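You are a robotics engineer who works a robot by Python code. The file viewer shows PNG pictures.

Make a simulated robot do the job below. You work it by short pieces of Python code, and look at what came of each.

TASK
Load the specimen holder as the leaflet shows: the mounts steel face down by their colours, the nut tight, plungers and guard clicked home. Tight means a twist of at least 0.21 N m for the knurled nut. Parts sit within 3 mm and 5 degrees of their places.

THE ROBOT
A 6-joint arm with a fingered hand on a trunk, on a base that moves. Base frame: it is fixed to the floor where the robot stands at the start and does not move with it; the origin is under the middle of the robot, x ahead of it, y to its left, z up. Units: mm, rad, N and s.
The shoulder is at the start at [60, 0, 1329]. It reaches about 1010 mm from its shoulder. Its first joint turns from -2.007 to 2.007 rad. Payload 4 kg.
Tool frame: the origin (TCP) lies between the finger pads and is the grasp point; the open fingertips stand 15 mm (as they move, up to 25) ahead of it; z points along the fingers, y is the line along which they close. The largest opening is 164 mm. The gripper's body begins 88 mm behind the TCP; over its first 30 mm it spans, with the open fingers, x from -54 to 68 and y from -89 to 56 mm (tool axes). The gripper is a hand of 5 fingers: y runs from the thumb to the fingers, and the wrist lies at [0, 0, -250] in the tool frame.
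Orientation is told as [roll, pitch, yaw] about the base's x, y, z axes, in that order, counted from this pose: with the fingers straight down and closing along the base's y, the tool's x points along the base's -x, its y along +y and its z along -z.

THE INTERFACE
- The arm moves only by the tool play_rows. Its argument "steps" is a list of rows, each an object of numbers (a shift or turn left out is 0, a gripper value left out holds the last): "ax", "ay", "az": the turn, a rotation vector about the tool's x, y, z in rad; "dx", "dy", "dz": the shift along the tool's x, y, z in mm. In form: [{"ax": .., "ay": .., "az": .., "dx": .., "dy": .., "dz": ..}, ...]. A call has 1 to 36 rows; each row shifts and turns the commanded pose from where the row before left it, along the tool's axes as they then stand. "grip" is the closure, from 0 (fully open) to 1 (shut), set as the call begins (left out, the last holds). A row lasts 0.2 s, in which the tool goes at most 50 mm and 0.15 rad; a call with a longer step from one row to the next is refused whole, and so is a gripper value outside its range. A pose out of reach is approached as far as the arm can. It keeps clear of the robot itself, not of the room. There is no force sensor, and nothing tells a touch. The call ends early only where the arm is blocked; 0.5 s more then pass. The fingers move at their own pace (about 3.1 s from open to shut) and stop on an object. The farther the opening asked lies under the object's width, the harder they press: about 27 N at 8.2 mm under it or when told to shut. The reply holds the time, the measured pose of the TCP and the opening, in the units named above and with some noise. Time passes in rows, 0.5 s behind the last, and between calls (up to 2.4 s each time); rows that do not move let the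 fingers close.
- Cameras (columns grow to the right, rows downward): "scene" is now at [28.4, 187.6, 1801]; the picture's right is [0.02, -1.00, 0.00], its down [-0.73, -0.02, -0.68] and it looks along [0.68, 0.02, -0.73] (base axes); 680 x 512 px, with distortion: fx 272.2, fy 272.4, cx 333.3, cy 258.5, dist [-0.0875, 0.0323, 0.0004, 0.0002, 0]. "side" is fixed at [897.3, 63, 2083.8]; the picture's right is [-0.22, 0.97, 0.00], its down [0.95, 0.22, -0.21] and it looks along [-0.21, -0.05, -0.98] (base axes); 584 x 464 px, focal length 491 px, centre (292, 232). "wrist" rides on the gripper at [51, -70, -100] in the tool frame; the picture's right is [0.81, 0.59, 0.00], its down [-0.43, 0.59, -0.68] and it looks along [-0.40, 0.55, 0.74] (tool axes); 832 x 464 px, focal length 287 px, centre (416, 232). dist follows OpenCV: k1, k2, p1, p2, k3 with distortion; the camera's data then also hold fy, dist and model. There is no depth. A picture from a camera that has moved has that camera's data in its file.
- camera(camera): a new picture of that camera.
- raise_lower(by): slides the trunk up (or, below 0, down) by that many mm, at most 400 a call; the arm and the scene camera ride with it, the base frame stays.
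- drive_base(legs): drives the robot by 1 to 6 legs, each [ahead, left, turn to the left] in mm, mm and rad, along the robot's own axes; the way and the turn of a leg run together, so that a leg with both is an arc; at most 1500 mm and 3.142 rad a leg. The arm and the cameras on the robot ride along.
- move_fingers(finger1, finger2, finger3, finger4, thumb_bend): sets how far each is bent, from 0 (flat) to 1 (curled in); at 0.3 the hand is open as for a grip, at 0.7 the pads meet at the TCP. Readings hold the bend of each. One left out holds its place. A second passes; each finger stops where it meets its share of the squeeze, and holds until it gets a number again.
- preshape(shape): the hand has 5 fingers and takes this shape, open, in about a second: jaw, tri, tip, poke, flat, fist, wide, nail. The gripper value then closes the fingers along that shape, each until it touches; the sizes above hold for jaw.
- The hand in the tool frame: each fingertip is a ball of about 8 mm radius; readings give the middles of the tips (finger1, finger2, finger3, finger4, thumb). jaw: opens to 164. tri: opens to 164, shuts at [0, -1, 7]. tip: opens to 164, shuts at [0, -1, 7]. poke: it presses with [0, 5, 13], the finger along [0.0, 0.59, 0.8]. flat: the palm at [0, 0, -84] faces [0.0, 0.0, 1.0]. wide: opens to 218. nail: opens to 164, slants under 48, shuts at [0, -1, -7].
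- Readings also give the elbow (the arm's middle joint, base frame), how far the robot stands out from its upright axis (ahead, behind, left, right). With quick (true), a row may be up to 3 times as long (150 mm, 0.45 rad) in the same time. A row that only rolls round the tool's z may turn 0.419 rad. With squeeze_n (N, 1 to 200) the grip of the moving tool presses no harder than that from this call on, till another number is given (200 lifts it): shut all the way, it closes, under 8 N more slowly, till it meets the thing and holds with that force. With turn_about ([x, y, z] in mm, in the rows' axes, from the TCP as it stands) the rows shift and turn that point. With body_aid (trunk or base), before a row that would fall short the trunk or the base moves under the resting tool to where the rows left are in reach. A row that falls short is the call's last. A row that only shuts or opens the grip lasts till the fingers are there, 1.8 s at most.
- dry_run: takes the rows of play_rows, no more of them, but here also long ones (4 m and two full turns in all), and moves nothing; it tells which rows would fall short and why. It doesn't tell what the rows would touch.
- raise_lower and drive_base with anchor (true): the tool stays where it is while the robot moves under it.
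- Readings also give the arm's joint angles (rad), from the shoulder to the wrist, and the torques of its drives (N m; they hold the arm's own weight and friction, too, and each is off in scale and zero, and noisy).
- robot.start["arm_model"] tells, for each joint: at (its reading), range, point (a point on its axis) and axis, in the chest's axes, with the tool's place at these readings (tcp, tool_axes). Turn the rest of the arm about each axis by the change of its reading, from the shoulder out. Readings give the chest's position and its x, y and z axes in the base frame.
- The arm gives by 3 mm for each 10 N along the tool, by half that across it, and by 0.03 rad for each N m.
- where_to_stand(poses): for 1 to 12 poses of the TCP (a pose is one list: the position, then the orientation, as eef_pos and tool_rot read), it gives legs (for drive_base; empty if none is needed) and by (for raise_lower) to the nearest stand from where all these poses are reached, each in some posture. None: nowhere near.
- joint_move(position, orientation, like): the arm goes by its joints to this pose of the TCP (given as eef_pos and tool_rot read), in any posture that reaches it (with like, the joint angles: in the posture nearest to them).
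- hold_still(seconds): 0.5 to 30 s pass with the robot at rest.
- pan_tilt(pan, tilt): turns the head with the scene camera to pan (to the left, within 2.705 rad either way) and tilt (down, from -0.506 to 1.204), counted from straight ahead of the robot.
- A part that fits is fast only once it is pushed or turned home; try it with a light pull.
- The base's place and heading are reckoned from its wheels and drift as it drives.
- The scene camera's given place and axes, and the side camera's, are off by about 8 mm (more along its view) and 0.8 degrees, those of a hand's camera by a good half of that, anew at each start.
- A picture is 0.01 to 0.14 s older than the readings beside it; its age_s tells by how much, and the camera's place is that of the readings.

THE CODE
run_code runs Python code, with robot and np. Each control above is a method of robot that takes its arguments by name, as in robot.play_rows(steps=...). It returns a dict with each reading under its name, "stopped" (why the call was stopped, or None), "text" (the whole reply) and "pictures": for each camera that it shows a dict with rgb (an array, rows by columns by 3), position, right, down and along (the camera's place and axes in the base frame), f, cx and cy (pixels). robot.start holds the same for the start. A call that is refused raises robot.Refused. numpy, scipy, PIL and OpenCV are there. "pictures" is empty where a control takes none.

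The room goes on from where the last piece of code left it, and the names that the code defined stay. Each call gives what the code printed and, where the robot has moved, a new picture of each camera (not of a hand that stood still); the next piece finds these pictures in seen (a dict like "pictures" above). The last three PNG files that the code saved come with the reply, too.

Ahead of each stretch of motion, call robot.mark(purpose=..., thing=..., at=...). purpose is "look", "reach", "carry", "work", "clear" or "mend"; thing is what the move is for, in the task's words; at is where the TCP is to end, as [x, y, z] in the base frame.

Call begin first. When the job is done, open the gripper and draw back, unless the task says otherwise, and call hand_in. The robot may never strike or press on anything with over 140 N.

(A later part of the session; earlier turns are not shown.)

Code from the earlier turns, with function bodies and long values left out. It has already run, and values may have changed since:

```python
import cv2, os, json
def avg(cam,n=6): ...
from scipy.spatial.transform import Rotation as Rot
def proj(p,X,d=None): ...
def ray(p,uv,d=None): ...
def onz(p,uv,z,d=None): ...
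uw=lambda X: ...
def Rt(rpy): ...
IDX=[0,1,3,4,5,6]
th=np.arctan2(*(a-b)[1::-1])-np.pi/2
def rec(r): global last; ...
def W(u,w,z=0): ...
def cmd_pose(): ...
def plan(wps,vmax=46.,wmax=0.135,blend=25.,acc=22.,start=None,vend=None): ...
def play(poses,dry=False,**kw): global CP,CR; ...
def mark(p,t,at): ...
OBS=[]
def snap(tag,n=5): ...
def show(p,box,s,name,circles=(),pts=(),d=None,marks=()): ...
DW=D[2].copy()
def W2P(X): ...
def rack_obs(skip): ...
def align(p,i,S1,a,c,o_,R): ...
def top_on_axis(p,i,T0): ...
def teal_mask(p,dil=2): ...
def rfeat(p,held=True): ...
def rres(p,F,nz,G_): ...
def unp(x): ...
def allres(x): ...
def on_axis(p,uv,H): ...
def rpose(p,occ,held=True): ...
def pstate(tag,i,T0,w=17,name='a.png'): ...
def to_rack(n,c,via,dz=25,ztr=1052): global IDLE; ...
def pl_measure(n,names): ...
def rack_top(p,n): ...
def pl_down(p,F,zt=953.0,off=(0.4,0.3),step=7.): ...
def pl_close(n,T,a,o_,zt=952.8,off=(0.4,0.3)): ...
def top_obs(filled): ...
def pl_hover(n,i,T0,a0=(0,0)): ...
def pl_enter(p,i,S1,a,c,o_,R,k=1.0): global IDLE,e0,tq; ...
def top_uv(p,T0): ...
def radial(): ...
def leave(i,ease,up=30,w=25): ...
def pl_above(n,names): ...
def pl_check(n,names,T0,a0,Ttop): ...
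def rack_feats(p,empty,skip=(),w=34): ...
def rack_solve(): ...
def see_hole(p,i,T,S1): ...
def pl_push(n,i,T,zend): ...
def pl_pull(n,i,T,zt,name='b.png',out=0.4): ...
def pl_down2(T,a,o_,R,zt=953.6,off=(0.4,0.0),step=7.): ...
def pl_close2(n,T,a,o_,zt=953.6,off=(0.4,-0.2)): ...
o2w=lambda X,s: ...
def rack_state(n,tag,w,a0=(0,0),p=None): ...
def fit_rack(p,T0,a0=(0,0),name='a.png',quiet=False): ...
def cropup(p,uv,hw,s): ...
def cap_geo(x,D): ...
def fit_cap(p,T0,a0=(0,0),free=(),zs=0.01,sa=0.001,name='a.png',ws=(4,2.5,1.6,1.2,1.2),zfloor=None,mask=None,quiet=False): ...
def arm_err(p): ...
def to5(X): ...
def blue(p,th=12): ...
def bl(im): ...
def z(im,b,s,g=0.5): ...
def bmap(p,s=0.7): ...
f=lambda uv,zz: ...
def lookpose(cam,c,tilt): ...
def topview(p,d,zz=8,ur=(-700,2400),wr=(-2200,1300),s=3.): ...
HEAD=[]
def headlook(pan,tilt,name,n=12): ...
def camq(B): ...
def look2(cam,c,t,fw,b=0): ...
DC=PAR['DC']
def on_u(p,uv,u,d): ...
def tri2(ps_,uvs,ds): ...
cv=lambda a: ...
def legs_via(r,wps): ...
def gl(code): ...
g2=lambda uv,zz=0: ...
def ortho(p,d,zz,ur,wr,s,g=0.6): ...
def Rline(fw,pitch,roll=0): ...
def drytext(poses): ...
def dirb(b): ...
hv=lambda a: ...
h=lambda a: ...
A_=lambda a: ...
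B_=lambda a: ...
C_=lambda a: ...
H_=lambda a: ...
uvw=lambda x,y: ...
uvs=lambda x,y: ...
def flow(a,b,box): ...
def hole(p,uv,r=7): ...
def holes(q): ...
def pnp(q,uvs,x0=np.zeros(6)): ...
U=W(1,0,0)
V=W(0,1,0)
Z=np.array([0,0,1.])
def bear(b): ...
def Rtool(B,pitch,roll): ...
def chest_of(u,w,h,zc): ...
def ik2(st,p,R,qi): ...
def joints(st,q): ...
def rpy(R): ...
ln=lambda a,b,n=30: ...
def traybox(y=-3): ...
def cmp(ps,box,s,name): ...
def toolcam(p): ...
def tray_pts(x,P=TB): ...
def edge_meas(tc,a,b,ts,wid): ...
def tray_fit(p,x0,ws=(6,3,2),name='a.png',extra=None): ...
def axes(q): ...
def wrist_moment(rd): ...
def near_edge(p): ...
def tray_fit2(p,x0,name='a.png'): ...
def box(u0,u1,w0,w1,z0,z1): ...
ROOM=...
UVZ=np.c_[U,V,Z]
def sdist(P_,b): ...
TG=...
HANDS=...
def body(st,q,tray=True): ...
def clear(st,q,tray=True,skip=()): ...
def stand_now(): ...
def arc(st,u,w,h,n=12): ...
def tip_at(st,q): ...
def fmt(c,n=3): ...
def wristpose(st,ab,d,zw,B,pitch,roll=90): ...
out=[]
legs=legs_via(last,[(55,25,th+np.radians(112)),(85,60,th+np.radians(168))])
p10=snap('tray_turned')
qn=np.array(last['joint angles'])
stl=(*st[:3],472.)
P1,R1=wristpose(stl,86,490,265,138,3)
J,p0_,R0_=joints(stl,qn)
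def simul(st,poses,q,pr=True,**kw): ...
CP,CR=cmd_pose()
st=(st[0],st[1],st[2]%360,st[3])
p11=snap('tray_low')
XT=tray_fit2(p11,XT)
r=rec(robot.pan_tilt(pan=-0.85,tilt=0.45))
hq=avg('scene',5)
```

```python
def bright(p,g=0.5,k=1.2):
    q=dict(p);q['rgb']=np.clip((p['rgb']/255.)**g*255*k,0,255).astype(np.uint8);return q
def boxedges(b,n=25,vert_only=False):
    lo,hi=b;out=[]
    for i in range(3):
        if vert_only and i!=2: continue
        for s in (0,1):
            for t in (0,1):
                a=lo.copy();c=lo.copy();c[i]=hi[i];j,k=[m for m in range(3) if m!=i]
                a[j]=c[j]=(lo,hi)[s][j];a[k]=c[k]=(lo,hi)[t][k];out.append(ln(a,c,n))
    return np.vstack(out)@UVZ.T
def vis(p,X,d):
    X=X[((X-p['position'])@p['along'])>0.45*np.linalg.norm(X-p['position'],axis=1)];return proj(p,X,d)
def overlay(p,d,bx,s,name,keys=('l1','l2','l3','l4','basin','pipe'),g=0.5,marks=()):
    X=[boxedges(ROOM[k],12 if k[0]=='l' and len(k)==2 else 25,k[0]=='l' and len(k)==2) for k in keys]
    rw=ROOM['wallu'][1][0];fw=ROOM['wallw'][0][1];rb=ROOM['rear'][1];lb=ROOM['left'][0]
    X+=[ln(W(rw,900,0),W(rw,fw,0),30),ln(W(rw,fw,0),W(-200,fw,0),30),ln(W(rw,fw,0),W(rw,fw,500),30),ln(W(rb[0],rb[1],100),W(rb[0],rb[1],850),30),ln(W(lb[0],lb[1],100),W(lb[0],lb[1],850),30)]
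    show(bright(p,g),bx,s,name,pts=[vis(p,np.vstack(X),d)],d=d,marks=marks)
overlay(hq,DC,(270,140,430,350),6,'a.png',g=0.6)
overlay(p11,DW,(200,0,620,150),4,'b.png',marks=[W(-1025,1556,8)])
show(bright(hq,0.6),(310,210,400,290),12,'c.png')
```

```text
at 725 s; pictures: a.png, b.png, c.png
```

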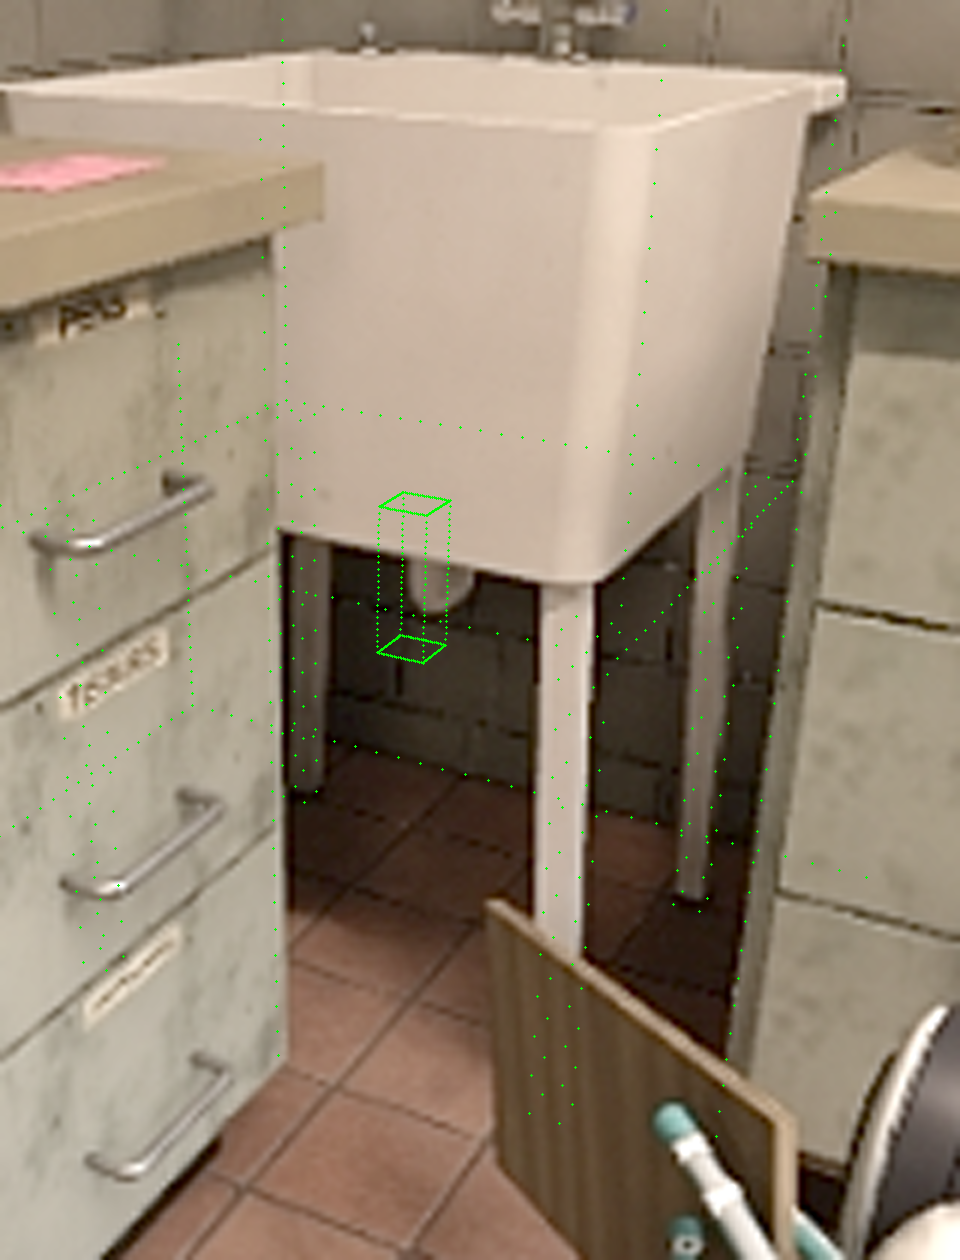

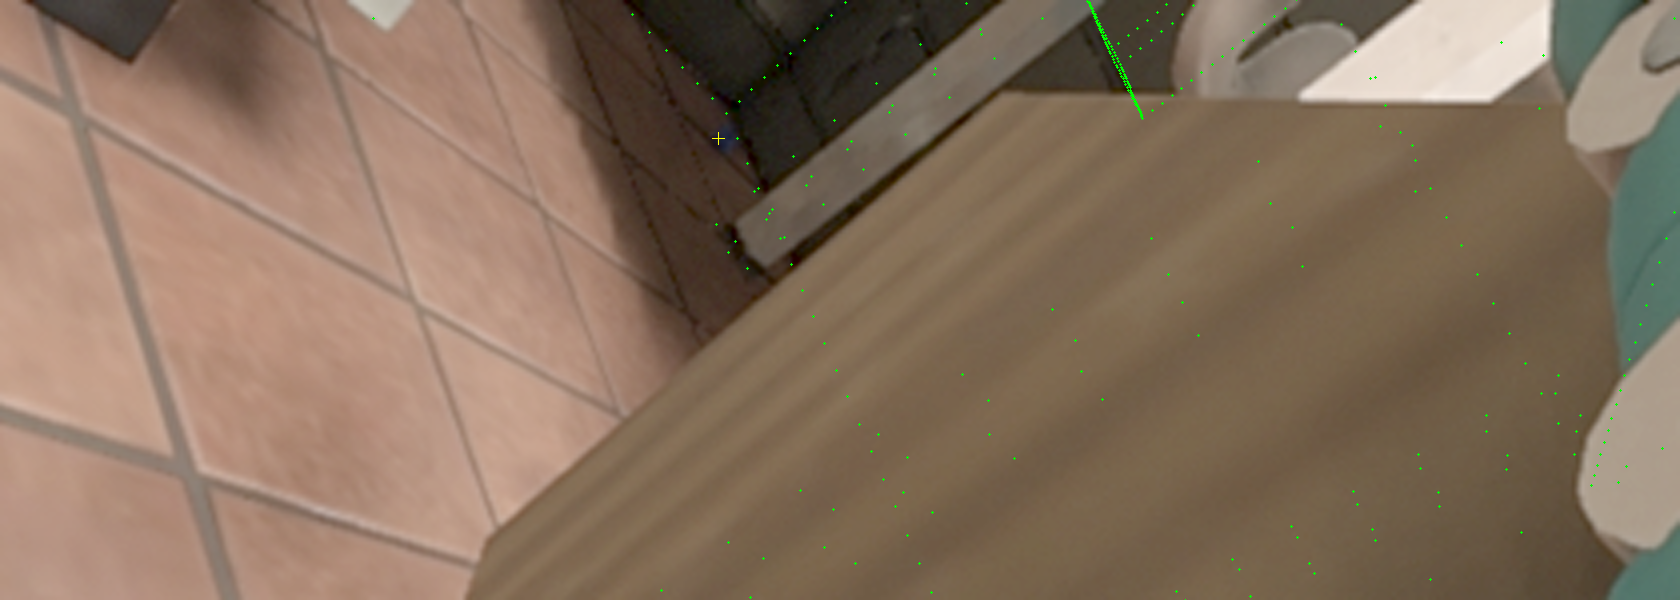

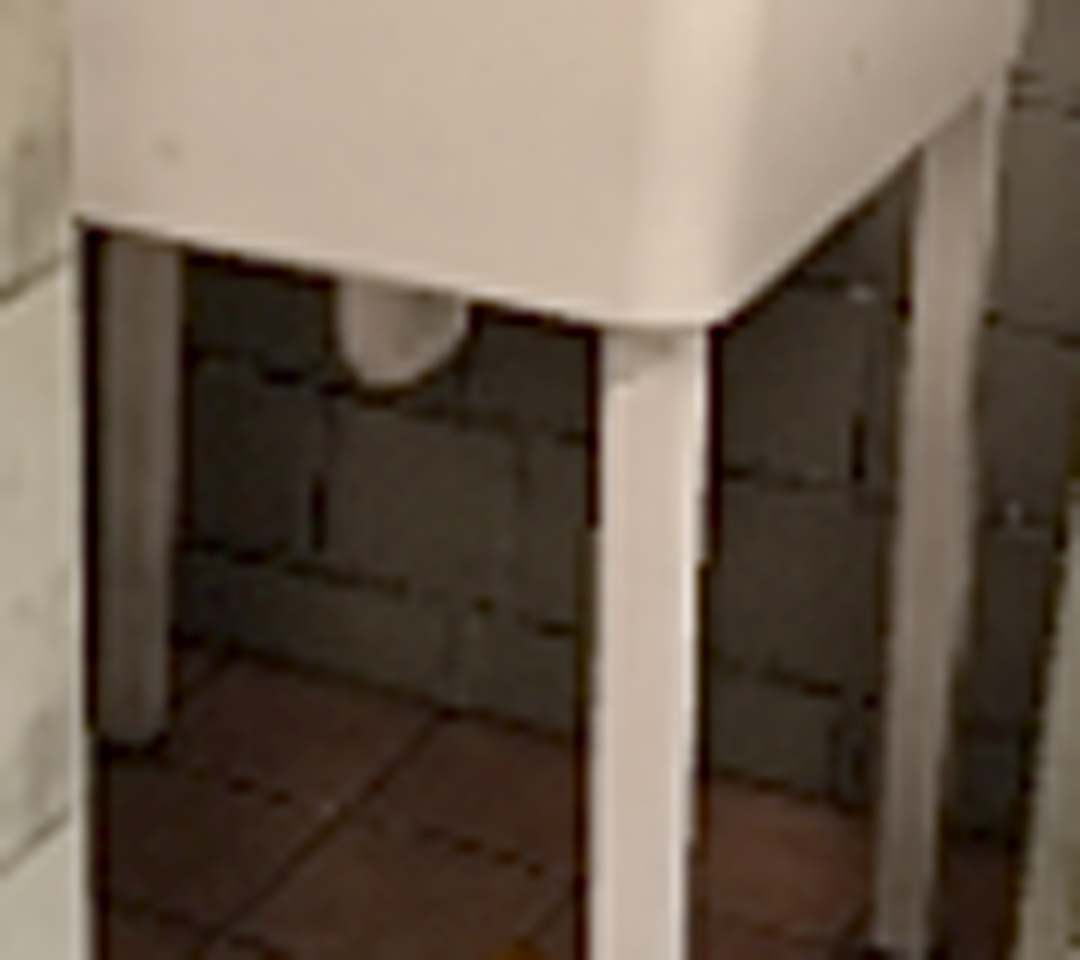

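```python
def onplane(p,uv,n,c0,d):
    c,v=ray(p,uv,d);return c+v*((c0-c@n)/(v@n))
for uv in [(310+385/12,210+385/12)]:
    print('trap',uw(onplane(hq,uv,U,-615,DC)).round(0))
print('trap wrist',uw(onplane(p11,(200+1175/4,55/4),U,-615,DW)).round(0))
print('leg l1 top',uw(onplane(hq,(310+650/12,210+328/12),V,1065,DC)).round(0),'front edge',uw(onplane(hq,(310+100/12,210+225/12),V,1065,DC)).round(0))
print('legs feet scene',uw(onz(hq,(310+135/12,210+752/12),0,DC)).round(0),uw(onz(hq,(270+692/6,140+905/6),0,DC)).round(0))
def capuv(p,uv0,r=8):
    x,y=int(uv0[0]),int(uv0[1]);P_=p['rgb'][max(y-r,0):y+r+1,x-r:x+r+1].astype(float)
    b=P_[:,:,2]-P_[:,:,0];b=b-np.median(b);m=np.clip(b-0.4*b.max(),0,None)
    yy,xx=np.mgrid[max(y-r,0):y+r+1,x-r:x+r+1];return np.array([(m*xx).sum()/m.sum()+.5,(m*yy).sum()/m.sum()+.5]),b.max()
uv,bm=capuv(p11,(381,35));print(uv,bm,uw(onz(p11,uv,8,DW)).round(0))
uv2,bm=capuv(OBS[216],(515,142));print(uv2,uw(onz(OBS[216],uv2,8,DW)).round(0))
print('l4 foot',uw(onz(p11,(200+738/4,250/4),0,DW)).round(0),'corner',uw(onz(p11,(200+730/4,104/4),0,DW)).round(0),'l2 foot',uw(onz(p11,(200+385/4,32/4),0,DW)).round(0))
```

```text
trap [-615. 1335.  353.]
trap wrist [-615. 1322.  360.]
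leg l1 top [-373. 1065.  523.] front edge [-617. 1065.  521.]
legs feet scene [-857. 1496.    0.] [-359. 1488.   -0.]
[381.51  34.69] 12.0 [-1041.  1579.     8.]
[515.71 142.3 ] [-1028.  1557.     8.]
l4 foot [-871. 1506.    0.] corner [-1157.  1666.     0.] l2 foot [-773. 1088.    0.]
at 725 s; pictures: none, as the robot has not moved
```

```python
ROOM['basin']=box(-910,-320,1045,1545,518,1000);ROOM['pipe']=box(-640,-590,1265,1641,350,520)
for k in('l1','l2','l3','l4'): ROOM[k][1][2]=520
def traypose(u,w,z_,B,al,lean=0,X=None):
    X=XT if X is None else X
    R=Rtool(B,al,90+lean)@Rot.from_rotvec(X[3:]).as_matrix().T
    return W(u,w,z_)-R@tray_pts(X)[3],R
cap=np.array([-1027,1557.])
def b2(b): return np.array([np.cos(np.radians(b)),np.sin(np.radians(b))])
B0=145;S0=cap+45*b2(B0)+26*b2(B0-90);print(S0)
path=[traypose(*(S0-200*b2(B0-3)),12,B0-3,8),traypose(*S0,5,B0,8),traypose(-1078,1540,5,150,8),traypose(-1082,1440,5,156,8)]
res=[]
for bu in (-190,-160,-120):
  for bw in (600,630,660,690):
    for h in (130,150,167):
        s_=(bu,bw,h,472);q=np.array([0.5,1.5,0,.8,-.4,-.5,1.9]);cl=[];es=[];qq=[]
        for p_,R_ in path:
            q,e=ik2(s_,p_,R_,q);es.append(e);qq.append(q);cl.append([c for c in clear(s_,q) if c[1]!='tray' and c[2]!='floor'][0])
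        if max(es)<0.5: res.append((min(cl),s_,np.degrees(np.array(qq)[:,3]).round(0)))
for r_ in sorted(res,key=lambda t:-t[0][0]): print(r_)
```

```text
[-1048.95  1604.11]
((-28.092251295632423, 'elbow', 'basin'), (-190, 660, 150, 472), array([93., 27., 40., 61.]))
((-34.261271003980255, 'elbow', 'basin'), (-160, 690, 167, 472), array([93., 27., 39., 61.]))
((-38.116124761741276, 'elbow', 'basin'), (-190, 660, 130, 472), array([94., 33., 43., 63.]))
at 725 s; pictures: none, as the robot has not moved
```

```python
def showpath(s_,path,q=None,n=4):
    q=np.array([0.5,1.5,0,.8,-.4,-.5,1.9]) if q is None else q
    for p_,R_ in path:
        q,e=ik2(s_,p_,R_,q);J,_,_=joints(s_,q);print(tip_at(s_,q).round(0),np.degrees(q[IDX]).round(0),'e%.0f'%e,'elb',uw(J[1]).round(0),'wr',uw(J[3]).round(0),fmt([c for c in clear(s_,q) if c[1]!='base'],n))
    return q
for s_ in [(-190,660,150,472),(-195,675,167,472),(-195,680,135,472)]:
    print(s_,fmt([c for c in clear(s_,qn) if c[1]=='base'],3));showpath(s_,path[1:])
```

```text
(-190, 660, 150, 472) base-lefth 9 base-rearh 22 base-left 42
[-1049.  1604.     5.] [ 30. 101.  27. -36. -47. 117.] e0 elb [-409.  984.  368.] wr [-580. 1282.  152.] tray-l4 -13 tray-wallw 9 fore-l1 26 elbow-l1 27
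[-1078.  1540.     5.] [ 29.  95.  40. -37. -54. 115.] e0 elb [-420.  989.  406.] wr [-583. 1260.  152.] tray-wallu 16 elbow-l1 25 fore-l1 33 tray-l4 35
[-1082.  1440.     5.] [ 29.  85.  61. -39. -65. 110.] e0 elb [-426.  993.  465.] wr [-560. 1213.  152.] elbow-basin 10 tray-wallu 10 upper-basin 16 elbow-l1 23
(-195, 675, 167, 472) base-lefth -4 base-rearh 17 base-left 27
[-1049.  1604.     5.] [ 48.  99.  31. -36. -49. 116.] e0 elb [-418.  989.  381.] wr [-580. 1282.  152.] tray-l4 -13 tray-wallw 9 elbow-l1 25 fore-l1 29
[-1078.  1540.     5.] [ 47.  93.  42. -38. -56. 114.] e0 elb [-427.  991.  413.] wr [-583. 1260.  152.] tray-wallu 16 elbow-l1 25 tray-l4 35 fore-l1 37
[-1082.  1440.     5.] [ 47.  84.  63. -40. -66. 110.] e0 elb [-432.  995.  469.] wr [-560. 1213.  152.] elbow-basin 6 tray-wallu 10 upper-basin 12 fore-basin 20
(-195, 680, 135, 472) base-lefth -9 base-rearh 17 base-left 22
[-1049.  1604.     5.] [ 14.  93.  44. -30. -54. 109.] e0 elb [-420. 1021.  418.] wr [-580. 1282.  152.] tray-l4 -13 elbow-l1 -4 tray-wallw 9 upper-l1 12
[-1078.  1540.     5.] [ 12.  89.  51. -33. -59. 109.] e0 elb [-428. 1019.  439.] wr [-583. 1260.  152.] elbow-l1 1 tray-wallu 16 upper-l1 18 elbow-basin 22
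[-1082.  1440.     5.] [ 12.  82.  68. -36. -68. 106.] e0 elb [-432. 1018.  484.] wr [-560. 1213.  152.] elbow-basin -19 upper-basin -14 fore-basin -6 elbow-l1 4
at 725 s; pictures: none, as the robot has not moved
```

```python
A=lambda x,y:(270+x/6,140+y/6)
print('rear corner bottom',uw(onplane(hq,A(288,1057),V,930,DC)).round(0))
for x,y in [(130,1172),(222,1075),(110,888),(215,805),(80,545),(207,488)]: print('rear handle',uw(onplane(hq,A(x,y),U,-525,DC)).round(0))
for uv in [(442,285),(478,291),(454,230),(493,235)]: print('left handle',uw(onplane(hq,uv,V,980,DC)).round(0))
# basin's front edge from two views
from scipy.optimize import least_squares
def line_fit(obs):
    def f(x):
        rr=[]
        for p,uv,d in obs:
            c,v=ray(p,uv,d);c=uw(c);v=np.array([v@U,v@V,v[2]]);n=np.array([-v[2],v[1]]);n/=np.linalg.norm(n);rr.append((x-c[1:])@n)
        return rr
    s=least_squares(f,[1050,520]);return s.x.round(0),np.round(s.fun,1)
print(line_fit([(hq,(310+100/12,210+225/12),DC),(hq,(310+500/12,210+305/12),DC),(p10,(505/2,305/2),DW),(p10,(540/2,405/2),DW),(OBS[216],(1000/2,757/2),DW)]))
overlay(p10,DW,(0,0,420,330),3,'a.png',g=0.7)
overlay(hq,DC,(150,150,560,512),3,'b.png',keys=('rearh','lefth'),g=0.7)
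```

```text
rear corner bottom [-545.  930.  102.]
rear handle [-525.  680.  178.]
rear handle [-525.  800.  181.]
rear handle [-525.  682.  415.]
rear handle [-525.  805.  416.]
rear handle [-525.  676.  651.]
rear handle [-525.  809.  647.]
left handle [  1. 980. 424.]
left handle [132. 980. 436.]
left handle [  2. 980. 655.]
left handle [130. 980. 661.]
(array([1063.,  523.]), array([ 1.7,  2.2, -1.6, -1.5, -1.7]))
at 725 s; pictures: a.png, b.png
```

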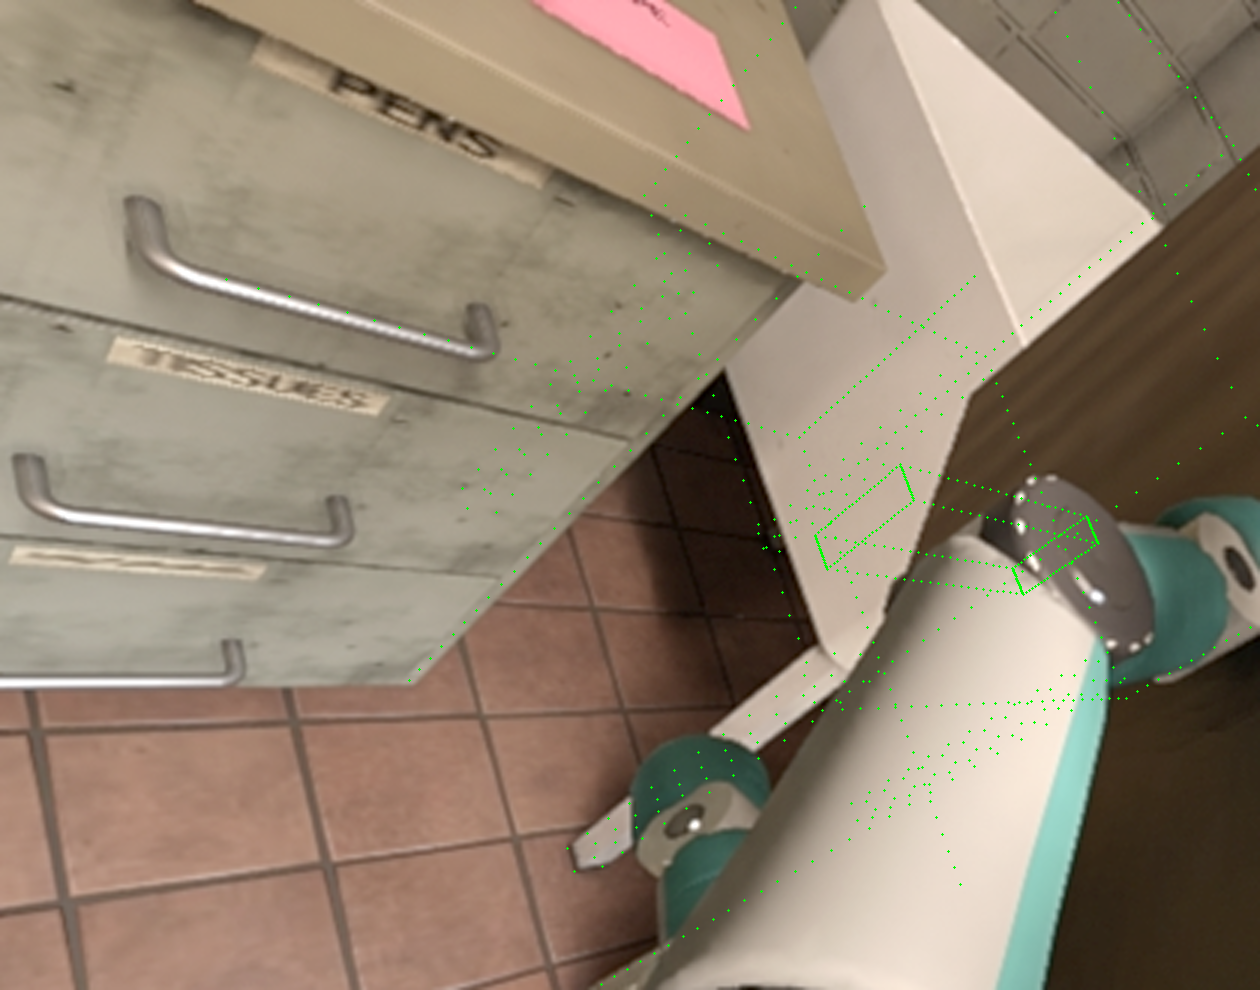

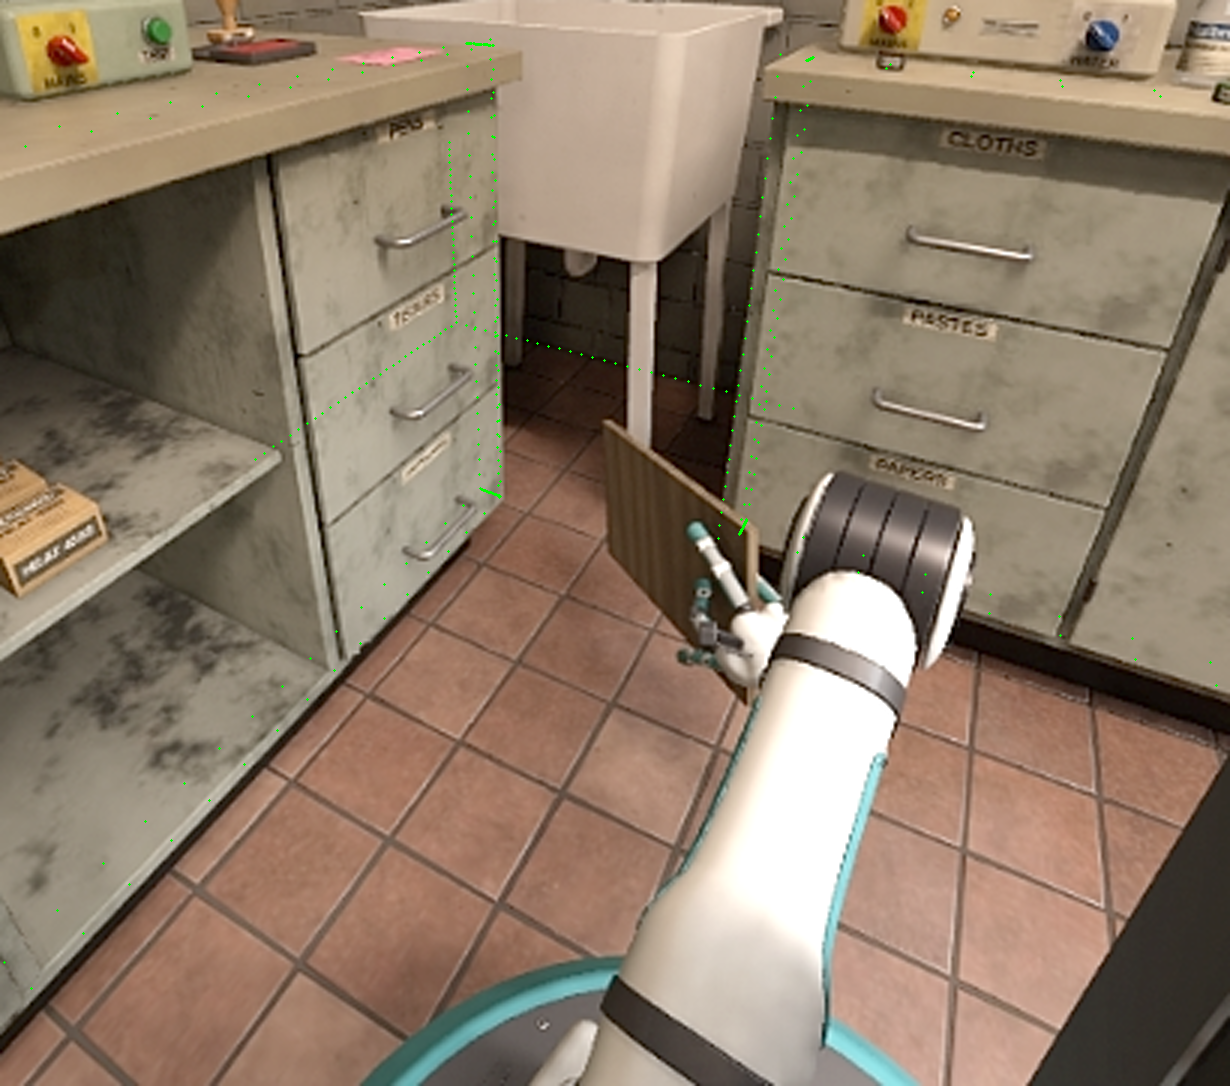

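```python
ROOM['basin']=box(-905,-330,1055,1545,520,650);ROOM['basin2']=box(-930,-300,1025,1600,650,900)
ROOM['rear']=box(-1125,-548,-330,930,0,1400);ROOM['rearh']=box(-550,-513,672,812,170,690);ROOM['rearh2']=box(-550,-513,-330,100,170,690)
ROOM['lefth']=box(-5,2000,975,1015,170,690)
ring=np.array([[np.cos(a),np.sin(a)] for a in np.linspace(0,2*np.pi,9)[:-1]])*27
def body(st,q,tray=True):
    J,p,R=joints(st,q);parts={}
    A,_=axes(q);c,CA_=chest_of(*st);ax=CA_@A[3];e1=np.cross(ax,Z)
    parts['upper']=(ln(J[0],J[1],10),np.linspace(58,52,10))
    parts['elbow']=(np.array([J[1]+ax*s+e1*a+Z*b for s in(-31,0,31) for a,b in ring]),np.full(24,30.))
    parts['fore']=(ln(J[2],J[3],12),np.linspace(46,36,12))
    parts['fore0']=(ln(J[1],J[2],5),np.full(5,50.))
    parts['wrist']=(J[3][None],np.array([52.]))
    parts['hand']=(p+HANDS[:,:3]@R.T,HANDS[:,3])
    if tray: parts['tray']=(p+tray_pts(XT,TG)@R.T,np.full(len(TG),5.5))
    return parts
SF=(-186,672,180,472)
pre=traypose(-1040,1495,32,145,6)
S0=cap+32*b2(139)+19*b2(49)
path=[pre,traypose(*(cap+30*b2(139)),30,139,6),traypose(*S0,5,139,6),traypose(-1068,1555,5,149,6),traypose(-1090,1500,5,153,6),traypose(-1092,1440,5,156,6)]
print(fmt([c for c in clear(SF,qn) if c[1]=='base'],3));showpath(SF,path)
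qpre,e=ik2(SF,*pre,np.array([0.9,1.5,0,.8,-.4,-.9,1.9]))
st=stand_now();st=(st[0],st[1],st[2]%360,st[3])
def route(x,q):
    a=arc(st,*x[:3],6);b=arc(a[-1],*x[3:6],6);c=arc(b[-1],*SF[:3],5);return a+b+c
print(tip_at(st,qpre),fmt(clear(st,qpre)))
```

```text
base-rearh 19 base-left 30 base-lefth 44
[-1040.  1495.    32.] [ 57.  81.  68. -25. -67. 101.] e0 elb [-437.  970.  487.] wr [-567. 1170.  159.] elbow-basin 23 fore0-basin 35 upper-basin 39 elbow-l1 52
[-1050.  1577.    30.] [ 55.  90.  50. -18. -56. 101.] e0 elb [-446.  963.  437.] wr [-613. 1204.  157.] tray-l4 25 tray-wallw 39 elbow-rear 41 fore0-rear 52
[-1039.  1592.     5.] [ 57.  96.  40. -21. -53. 103.] e0 elb [-434.  963.  397.] wr [-602. 1220.  132.] tray-l4 6 tray-wallw 23 hand-floor 40 elbow-rear 52
[-1068.  1555.     5.] [ 61. 105.  22. -41. -51. 120.] e0 elb [-406.  961.  344.] wr [-574. 1264.  132.] tray-l4 20 fore0-l1 30 tray-wallu 33 hand-floor 40
[-1090.  1500.     5.] [ 60.  98.  36. -41. -57. 117.] e0 elb [-417.  970.  385.] wr [-577. 1244.  132.] tray-wallu 10 fore0-l1 38 hand-floor 40 elbow-l1 43
[-1092.  1440.     5.] [ 59.  91.  52. -40. -65. 112.] e0 elb [-425.  975.  430.] wr [-566. 1211.  132.] tray-wallu 7 hand-floor 40 elbow-l1 41 fore0-l1 43
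[-566.07 1062.93   31.9 ] hand-floor 67 tray-rear 75 base-table 86
at 725 s; pictures: none, as the robot has not moved
```

```python
from scipy.optimize import minimize
# body points in the chest frame, for a quick test of rigid drives
def rigid(q,tray=True):
    s0=(0,0,0,472);P_=[];R_=[];N=[]
    for n,(a,b) in body(s0,q,tray).items(): P_.append(a@UVZ);R_.append(b);N+=[n]*len(b)
    return np.vstack(P_),np.concatenate(R_),np.array(N)
def rclear(s_,RB):
    P_,rr,N=RB;c,s=np.cos(np.radians(s_[2])),np.sin(np.radians(s_[2]))
    Q=np.c_[s_[0]+c*P_[:,0]-s*P_[:,1],s_[1]+s*P_[:,0]+c*P_[:,1],P_[:,2]+s_[3]-472];best=(1e9,)
    for k,b in ROOM.items():
        if k in('leaflet','assembly','door'): continue
        d=sdist(Q,b)-rr;i=d.argmin()
        if d[i]<best[0]: best=(d[i],N[i],k)
        if b[0][2]<250:
            d=sdist(np.array([[s_[0],s_[1],190.]]),b)[0]-308+25
            if d<best[0]: best=(d,'base',k)
    return best
RB=rigid(qpre)
def cost(x):
    c=np.array([rclear(s_,RB)[0] for s_ in route(x,qpre)]);return np.sum(np.exp(-c/15))
best=None
for x0 in ([70,300,170,-80,530,176],[40,280,168,-100,520,176],[90,330,175,-50,520,180]):
    s=minimize(cost,x0,method='Powell',options=dict(xtol=1,ftol=1e-3,maxfev=500))
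    if best is None or s.fun<best.fun: best=s
print(best.x.round(1))
for s_ in route(best.x,qpre): print(np.round(s_),tip_at(s_,qpre).round(0),rclear(s_,RB))
J,pA_,RA_=joints(st,qpre);qn=np.array(last['joint angles'])
mid=traypose(-470,1005,45,132,9)
poses_in=plan([(*mid,60),(pA_,RA_)],vmax=36,wmax=0.06,acc=10)
simul(st,poses_in,qn,pr=2)
```

```text
[ 119.   -60.9  160.9 -155.   494.3  173.8]
[ 90.  48. 166. 472.] [-541. 1053.   32.] (np.float64(85.6449384732406), np.str_('tray'), 'rear')
[ 96.  27. 165. 472.] [-516. 1043.   32.] (np.float64(96.50380917717678), np.str_('tray'), 'rear')
[103.   5. 164. 472.] [-491. 1032.   32.] (np.float64(91.47518223206987), 'base', 'table')
[108. -17. 163. 472.] [-467. 1021.   32.] (np.float64(85.59529162149937), 'base', 'table')
[114. -39. 162. 472.] [-442. 1009.   32.] (np.float64(80.11307733980948), 'base', 'table')
[119. -61. 161. 472.] [-418.  997.   32.] (np.float64(71.03026474584588), np.str_('tray'), 'l1')
[ 82.  36. 163. 472.] [-494. 1072.   32.] (np.float64(72.89146886995314), np.str_('tray'), 'l1')
[ 42. 131. 165. 472.] [-573. 1145.   32.] (np.float64(87.59019238364293), np.str_('tray'), 'l1')
[ -2. 224. 167. 472.] [-655. 1215.   32.] (np.float64(80.00575515248373), np.str_('hand'), 'rear')
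[-50. 316. 169. 472.] [-739. 1281.   32.] (np.float64(43.1250420614503), np.str_('hand'), 'rear')
[-101.  406.  172.  472.] [-826. 1345.   32.] (np.float64(46.251232432661936), np.str_('hand'), 'rear')
[-155.  494.  174.  472.] [-915. 1405.   32.] (np.float64(59.9141083726077), np.str_('wrist'), 'l1')
[-160.  530.  175.  472.] [-939. 1424.   32.] (np.float64(63.86967107985057), np.str_('fore'), 'rear')
[-165.  566.  176.  472.] [-964. 1443.   32.] (np.float64(58.13497520855816), np.str_('tray'), 'l4')
[-171.  601.  178.  472.] [-989. 1461.   32.] (np.float64(58.21906390930994), np.str_('tray'), 'l4')
[-178.  637.  179.  472.] [-1014.  1478.    32.] (np.float64(52.511881614357065), np.str_('elbow'), 'basin')
[-186.  672.  180.  472.] [-1040.  1495.    32.] (np.float64(23.972205118867052), np.str_('elbow'), 'basin')
0 [-359.  940.   60.] [ 80.  57. 103. -53. -75. 105.]  base-table 86 tray-l1 89 hand-floor 138
2 [-393.  960.   55.] [ 75.  60. 101. -46. -75. 103.]  tray-l1 83 base-table 86 hand-floor 125
4 [-446.  993.   48.] [ 68.  66.  95. -36. -75. 100.]  base-table 86 tray-l1 93 hand-floor 106
6 [-502. 1025.   41.] [ 62.  72.  85. -29. -73. 100.]  base-table 86 hand-floor 87 tray-rear 97
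8 [-550. 1053.   34.] [ 58.  79.  73. -25. -69. 101.]  hand-floor 72 tray-rear 80 base-table 86
10 [-566. 1063.   32.] [ 57.  81.  68. -25. -67. 101.]  hand-floor 67 tray-rear 75 base-table 86
worst (67.77278580244071, 'hand', 'floor')
at 725 s; pictures: none, as the robot has not moved
```

```python
def route2(x):
    a=arc(st,*x,12);return a+arc(a[-1],*SF[:3],5)
f=lambda x:np.sum(np.exp(-np.array([rclear(s_,RB)[0] for s_ in route2(x)])/15))
s=minimize(f,[-150,500,174],method='Powell',options=dict(xtol=1,ftol=1e-3,maxfev=300));print(s.x.round(1));MID=s.x
for s_ in route2(MID): print(np.round(s_),tip_at(s_,qpre).round(0),rclear(s_,RB))
mark('mend','guard under the sink',pre[0])
r=play(poses_in)
p12=snap('tray_gate');XT=tray_fit2(p12,XT)
overlay(p12,DW,(200,0,620,200),4,'b.png',marks=[W(-1027,1557,8)],keys=('l1','l2','l4'))
```

```text
[-121.3  492.5  173.9]
[ 67. 106. 168. 472.] [-591. 1093.   32.] (np.float64(78.13823173163684), np.str_('tray'), 'rear')
[ 52. 142. 168. 472.] [-616. 1122.   32.] (np.float64(81.4533386379206), np.str_('tray'), 'rear')
[ 36. 178. 169. 472.] [-641. 1151.   32.] (np.float64(84.91321287104053), np.str_('hand'), 'rearh')
[ 20. 213. 169. 472.] [-667. 1180.   32.] (np.float64(70.67228479966691), np.str_('hand'), 'rear')
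[  4. 249. 170. 472.] [-693. 1209.   32.] (np.float64(57.00622215853828), np.str_('hand'), 'rear')
[-13. 284. 170. 472.] [-719. 1237.   32.] (np.float64(42.856880328199864), np.str_('hand'), 'rear')
[-30. 319. 171. 472.] [-746. 1265.   32.] (np.float64(45.58838230825533), np.str_('hand'), 'rear')
[-48. 354. 172. 472.] [-773. 1293.   32.] (np.float64(25.713948682847537), np.str_('hand'), 'rear')
[-66. 389. 172. 472.] [-800. 1321.   32.] (np.float64(29.329079021966848), np.str_('hand'), 'rear')
[-84. 424. 173. 472.] [-827. 1348.   32.] (np.float64(54.30019544289044), np.str_('hand'), 'l1')
[-102.  458.  173.  472.] [-855. 1375.   32.] (np.float64(39.18964625513321), np.str_('wrist'), 'l1')
[-121.  493.  174.  472.] [-882. 1402.   32.] (np.float64(32.28915727552413), np.str_('wrist'), 'l1')
[-133.  529.  175.  472.] [-913. 1422.   32.] (np.float64(41.83015850418208), np.str_('wrist'), 'l1')
[-145.  565.  176.  472.] [-944. 1441.   32.] (np.float64(48.86139499278576), np.str_('tray'), 'l4')
[-158.  601.  178.  472.] [-976. 1460.   32.] (np.float64(50.93632242519409), np.str_('tray'), 'l4')
[-172.  637.  179.  472.] [-1008.  1478.    32.] (np.float64(52.63530217787097), np.str_('elbow'), 'basin')
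[-186.  672.  180.  472.] [-1040.  1495.    32.] (np.float64(23.972205118867052), np.str_('elbow'), 'basin')
t 727.8 cmd [-681.38  578.86  179.98] err [-0.62 -0.96 -0.78] rot err mrad [-6.63 -4.6  -5.03] w 5.6
tray_gate 241 cam in cmd [ 51.06 -71.33 -98.81] rot [-5.11 -9.5   3.36]
inliers 36
tray in hand [-4.5 -3.2  6.8] [ -1.54 -14.69  -0.23] median res 0.28 tip [-197.9    5.7  299.9]
at 728 s; pictures: scene, wrist, side, a.png, b.png
```

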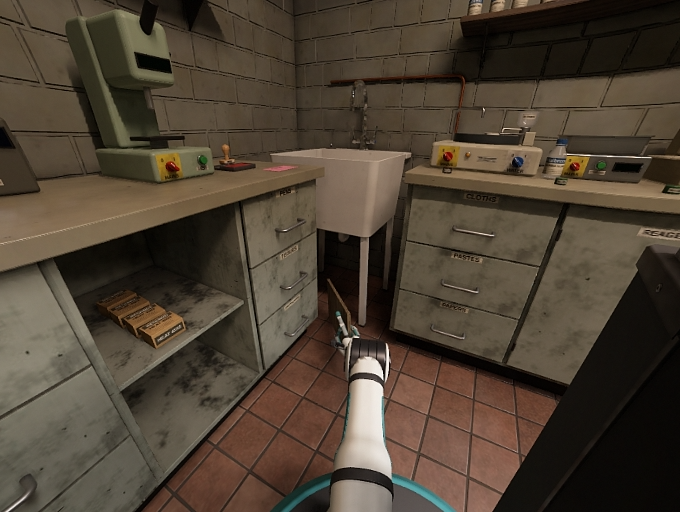

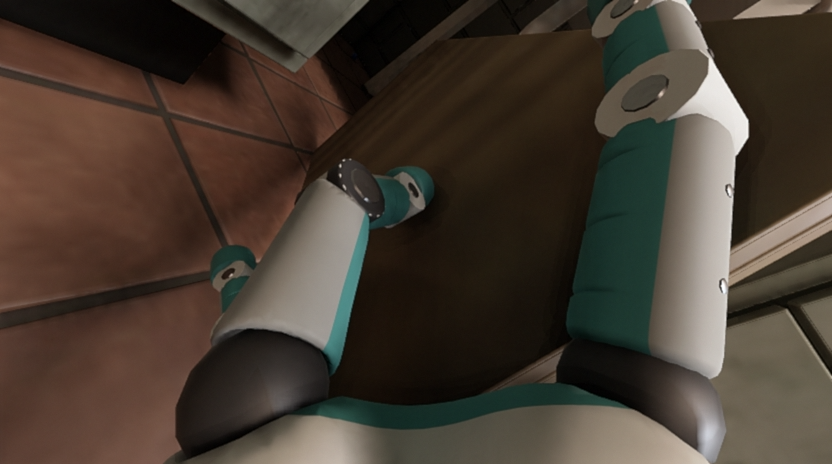

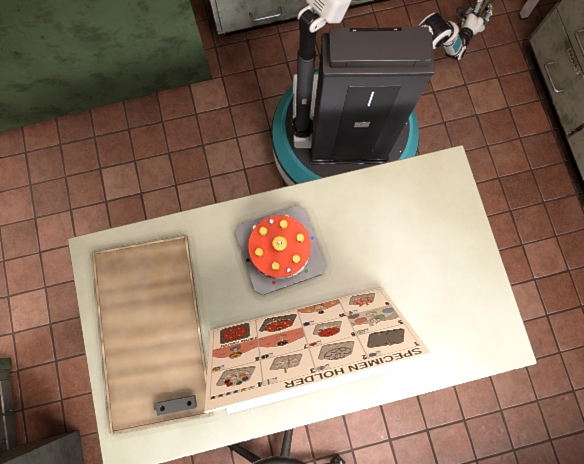

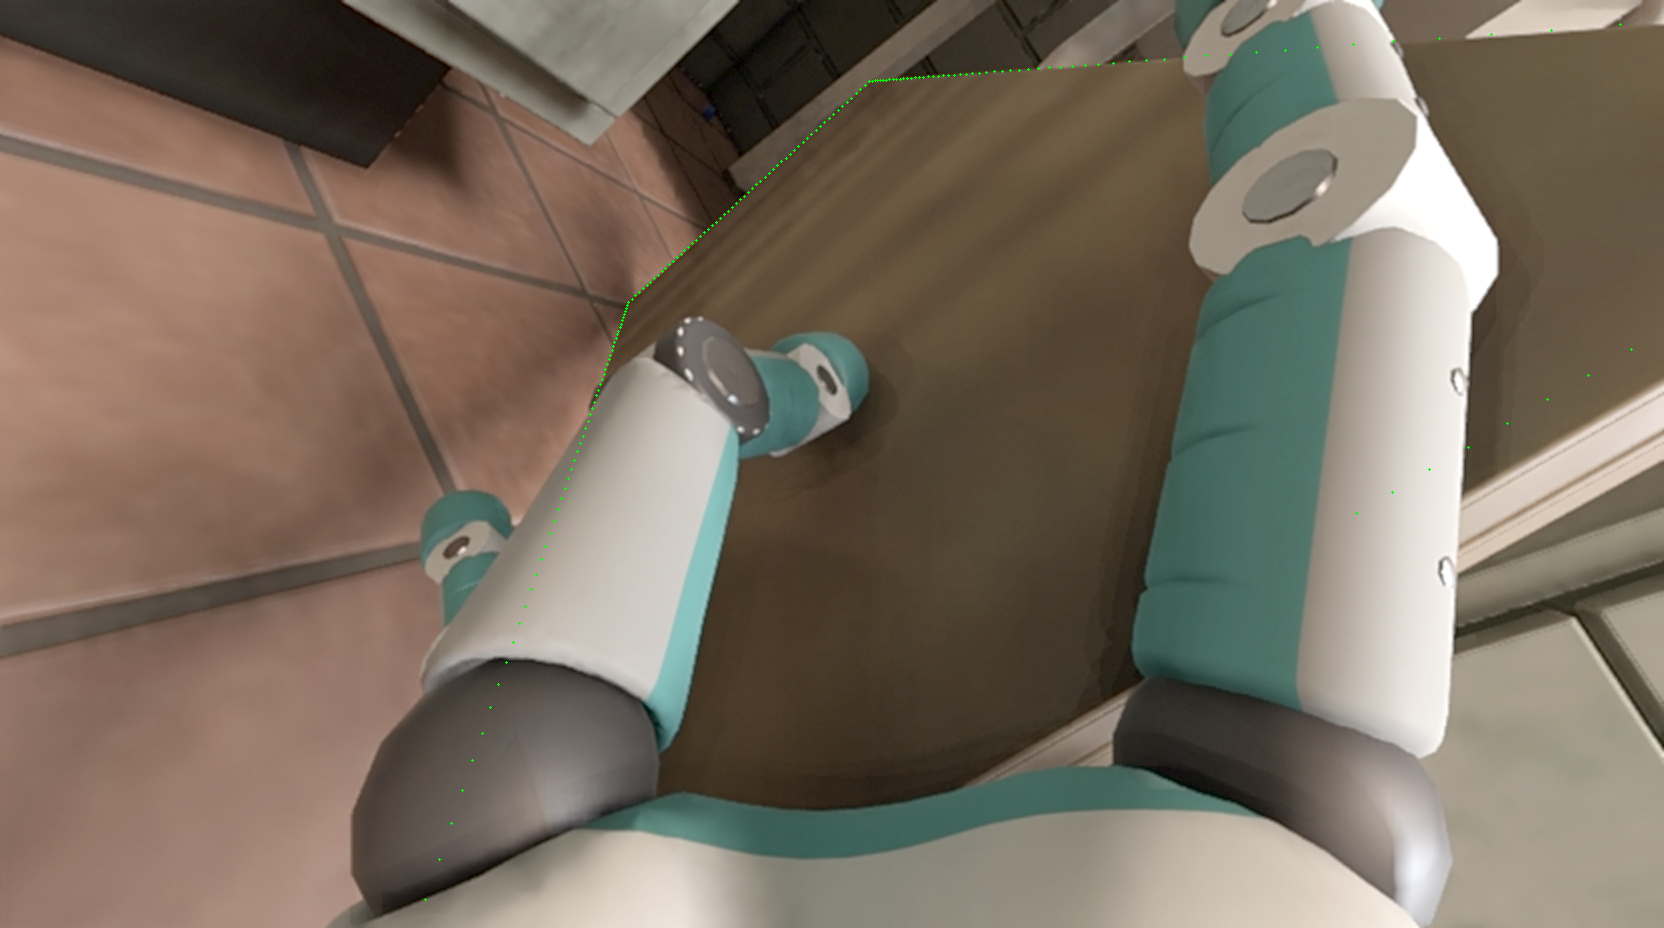

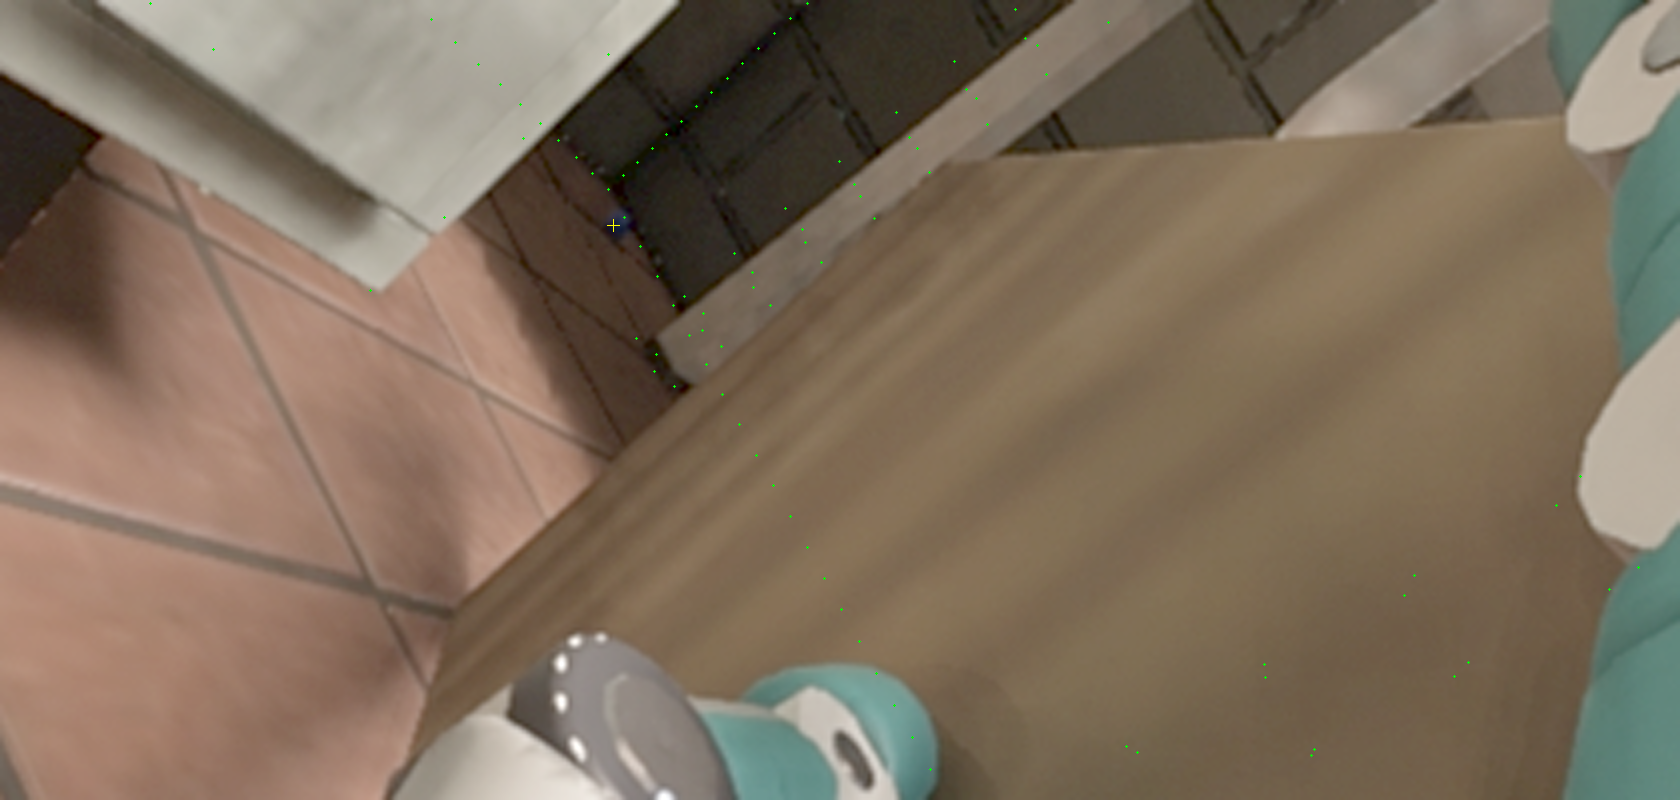

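```python
def near_pts(p,x):
    "the tray's near edge (underside border) seen right of finger 1"
    tc=toolcam(p);B=tray_pts(x);g=cv2.GaussianBlur(p['rgb'].astype(np.float32).sum(2),(0,0),0.7);out=[]
    for xx in range(745,828,10):
        col=g[130:420,xx-1:xx+2].mean(1);d=np.abs(col[2:]-col[:-2]);k=np.argmax(d>max(12,0.25*d.max()));k+=d[k:k+3].argmax();out.append((xx+.5,130+k+1.5-1))
    return out
npn=near_pts(p12,XT);print(npn)
XT=tray_fit(p12,XT,ws=(3,2),extra=npn)
rd=p12['read'];print('tip z',(np.array(rd['eef_pos'])+Rt(rd['tool_rot'])@tray_pts(XT)[3])[2],wrist_moment(rd))
pre=traypose(-1040,1495,34,145,10)
qpre,e=ik2(SF,*pre,qpre);RB=rigid(qpre);showpath(SF,[pre])
def route3(x):
    a=arc(st,*x[:3],8);b=arc(a[-1],*x[3:6],8);return a+b+arc(b[-1],*SF[:3],5)
def cost(x):
    Rr=route3(x);c=np.array([rclear(s_,RB)[0] for s_ in Rr[:-1]]);L=np.linalg.norm(np.diff(np.array([st]+Rr)[:,:3]*[1,1,8],axis=0),axis=1).sum()
    return np.sum(np.exp(-c/12))+L*5e-4
best=None
for x0 in ([10,200,166,-150,490,173],[20,230,168,-140,480,173]):
    s=minimize(cost,x0,method='Powell',options=dict(xtol=1,ftol=1e-3,maxfev=500))
    if best is None or s.fun<best.fun: best=s
print(best.x.round(1));MID=best.x
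for s_ in route3(MID): print(np.round(s_),tip_at(s_,qpre).round(0),rclear(s_,RB))
```

```text
[(745.5, np.float64(139.5)), (755.5, np.float64(233.5)), (765.5, np.float64(228.5)), (775.5, np.float64(222.5)), (785.5, np.float64(216.5)), (795.5, np.float64(211.5)), (805.5, np.float64(204.5)), (815.5, np.float64(199.5)), (825.5, np.float64(193.5))]
tray in hand [-4.5 -3.   3.5] [ -1.41 -14.48  -0.25] median res 0.49 tip [-196.9    5.2  297.5]
tip z 6.674775358211434 (array([4. , 3.9]), np.float64(3.9))
[-1040.  1495.    34.] [ 57.  78.  69. -26. -64. 104.] e0 elb [-437.  969.  505.] wr [-575. 1181.  188.] elbow-basin 19 fore0-basin 22 upper-basin 35 tray-wallu 49
[  37.5  160.8  164.8 -156.8  479.7  173.1]
[ 77.  81. 167. 472.] [-567. 1077.   34.] (np.float64(83.66517877790457), np.str_('tray'), 'rear')
[ 71.  92. 167. 472.] [-568. 1092.   34.] (np.float64(92.0757563910234), np.str_('tray'), 'rear')
[ 65. 104. 166. 472.] [-568. 1106.   34.] (np.float64(100.42540981482517), np.str_('tray'), 'rear')
[ 60. 115. 166. 472.] [-569. 1121.   34.] (np.float64(94.63570972080234), np.str_('tray'), 'l1')
[ 54. 127. 166. 472.] [-570. 1135.   34.] (np.float64(88.36504050449211), np.str_('tray'), 'l1')
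[ 48. 138. 165. 472.] [-570. 1150.   34.] (np.float64(83.79665163119338), np.str_('tray'), 'l1')
[ 43. 149. 165. 472.] [-570. 1164.   34.] (np.float64(80.48624594718694), np.str_('tray'), 'l1')
[ 38. 161. 165. 472.] [-571. 1179.   34.] (np.float64(72.41582699775209), np.str_('tray'), 'l1')
[ 16. 202. 166. 472.] [-611. 1209.   34.] (np.float64(79.25376844738378), np.str_('tray'), 'l1')
[ -7. 243. 167. 472.] [-651. 1239.   34.] (np.float64(51.99309249349845), np.str_('hand'), 'l1')
[-30. 284. 168. 472.] [-692. 1267.   34.] (np.float64(42.6474315067553), np.str_('hand'), 'l1')
[-54. 324. 169. 472.] [-734. 1295.   34.] (np.float64(41.411402181049084), np.str_('hand'), 'rear')
[-79. 363. 170. 472.] [-776. 1323.   34.] (np.float64(32.939107929788825), np.str_('hand'), 'rear')
[-104.  403.  171.  472.] [-818. 1349.   34.] (np.float64(57.90641811867761), np.str_('hand'), 'rear')
[-130.  441.  172.  472.] [-861. 1375.   34.] (np.float64(50.463050721153905), np.str_('wrist'), 'l1')
[-157.  480.  173.  472.] [-905. 1400.   34.] (np.float64(60.899280411965606), np.str_('wrist'), 'l1')
[-161.  518.  174.  472.] [-931. 1420.   34.] (np.float64(60.50326344681348), np.str_('tray'), 'l4')
[-166.  557.  176.  472.] [-958. 1440.   34.] (np.float64(56.69529697801976), np.str_('tray'), 'l4')
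[-172.  596.  177.  472.] [-985. 1459.   34.] (np.float64(53.9276860195461), np.str_('tray'), 'pipe')
[-178.  634.  179.  472.] [-1012.  1477.    34.] (np.float64(44.74132469366158), np.str_('fore0'), 'basin')
[-186.  672.  180.  472.] [-1040.  1495.    34.] (np.float64(19.104858960097367), np.str_('elbow'), 'basin')
at 728 s; pictures: a.png
```

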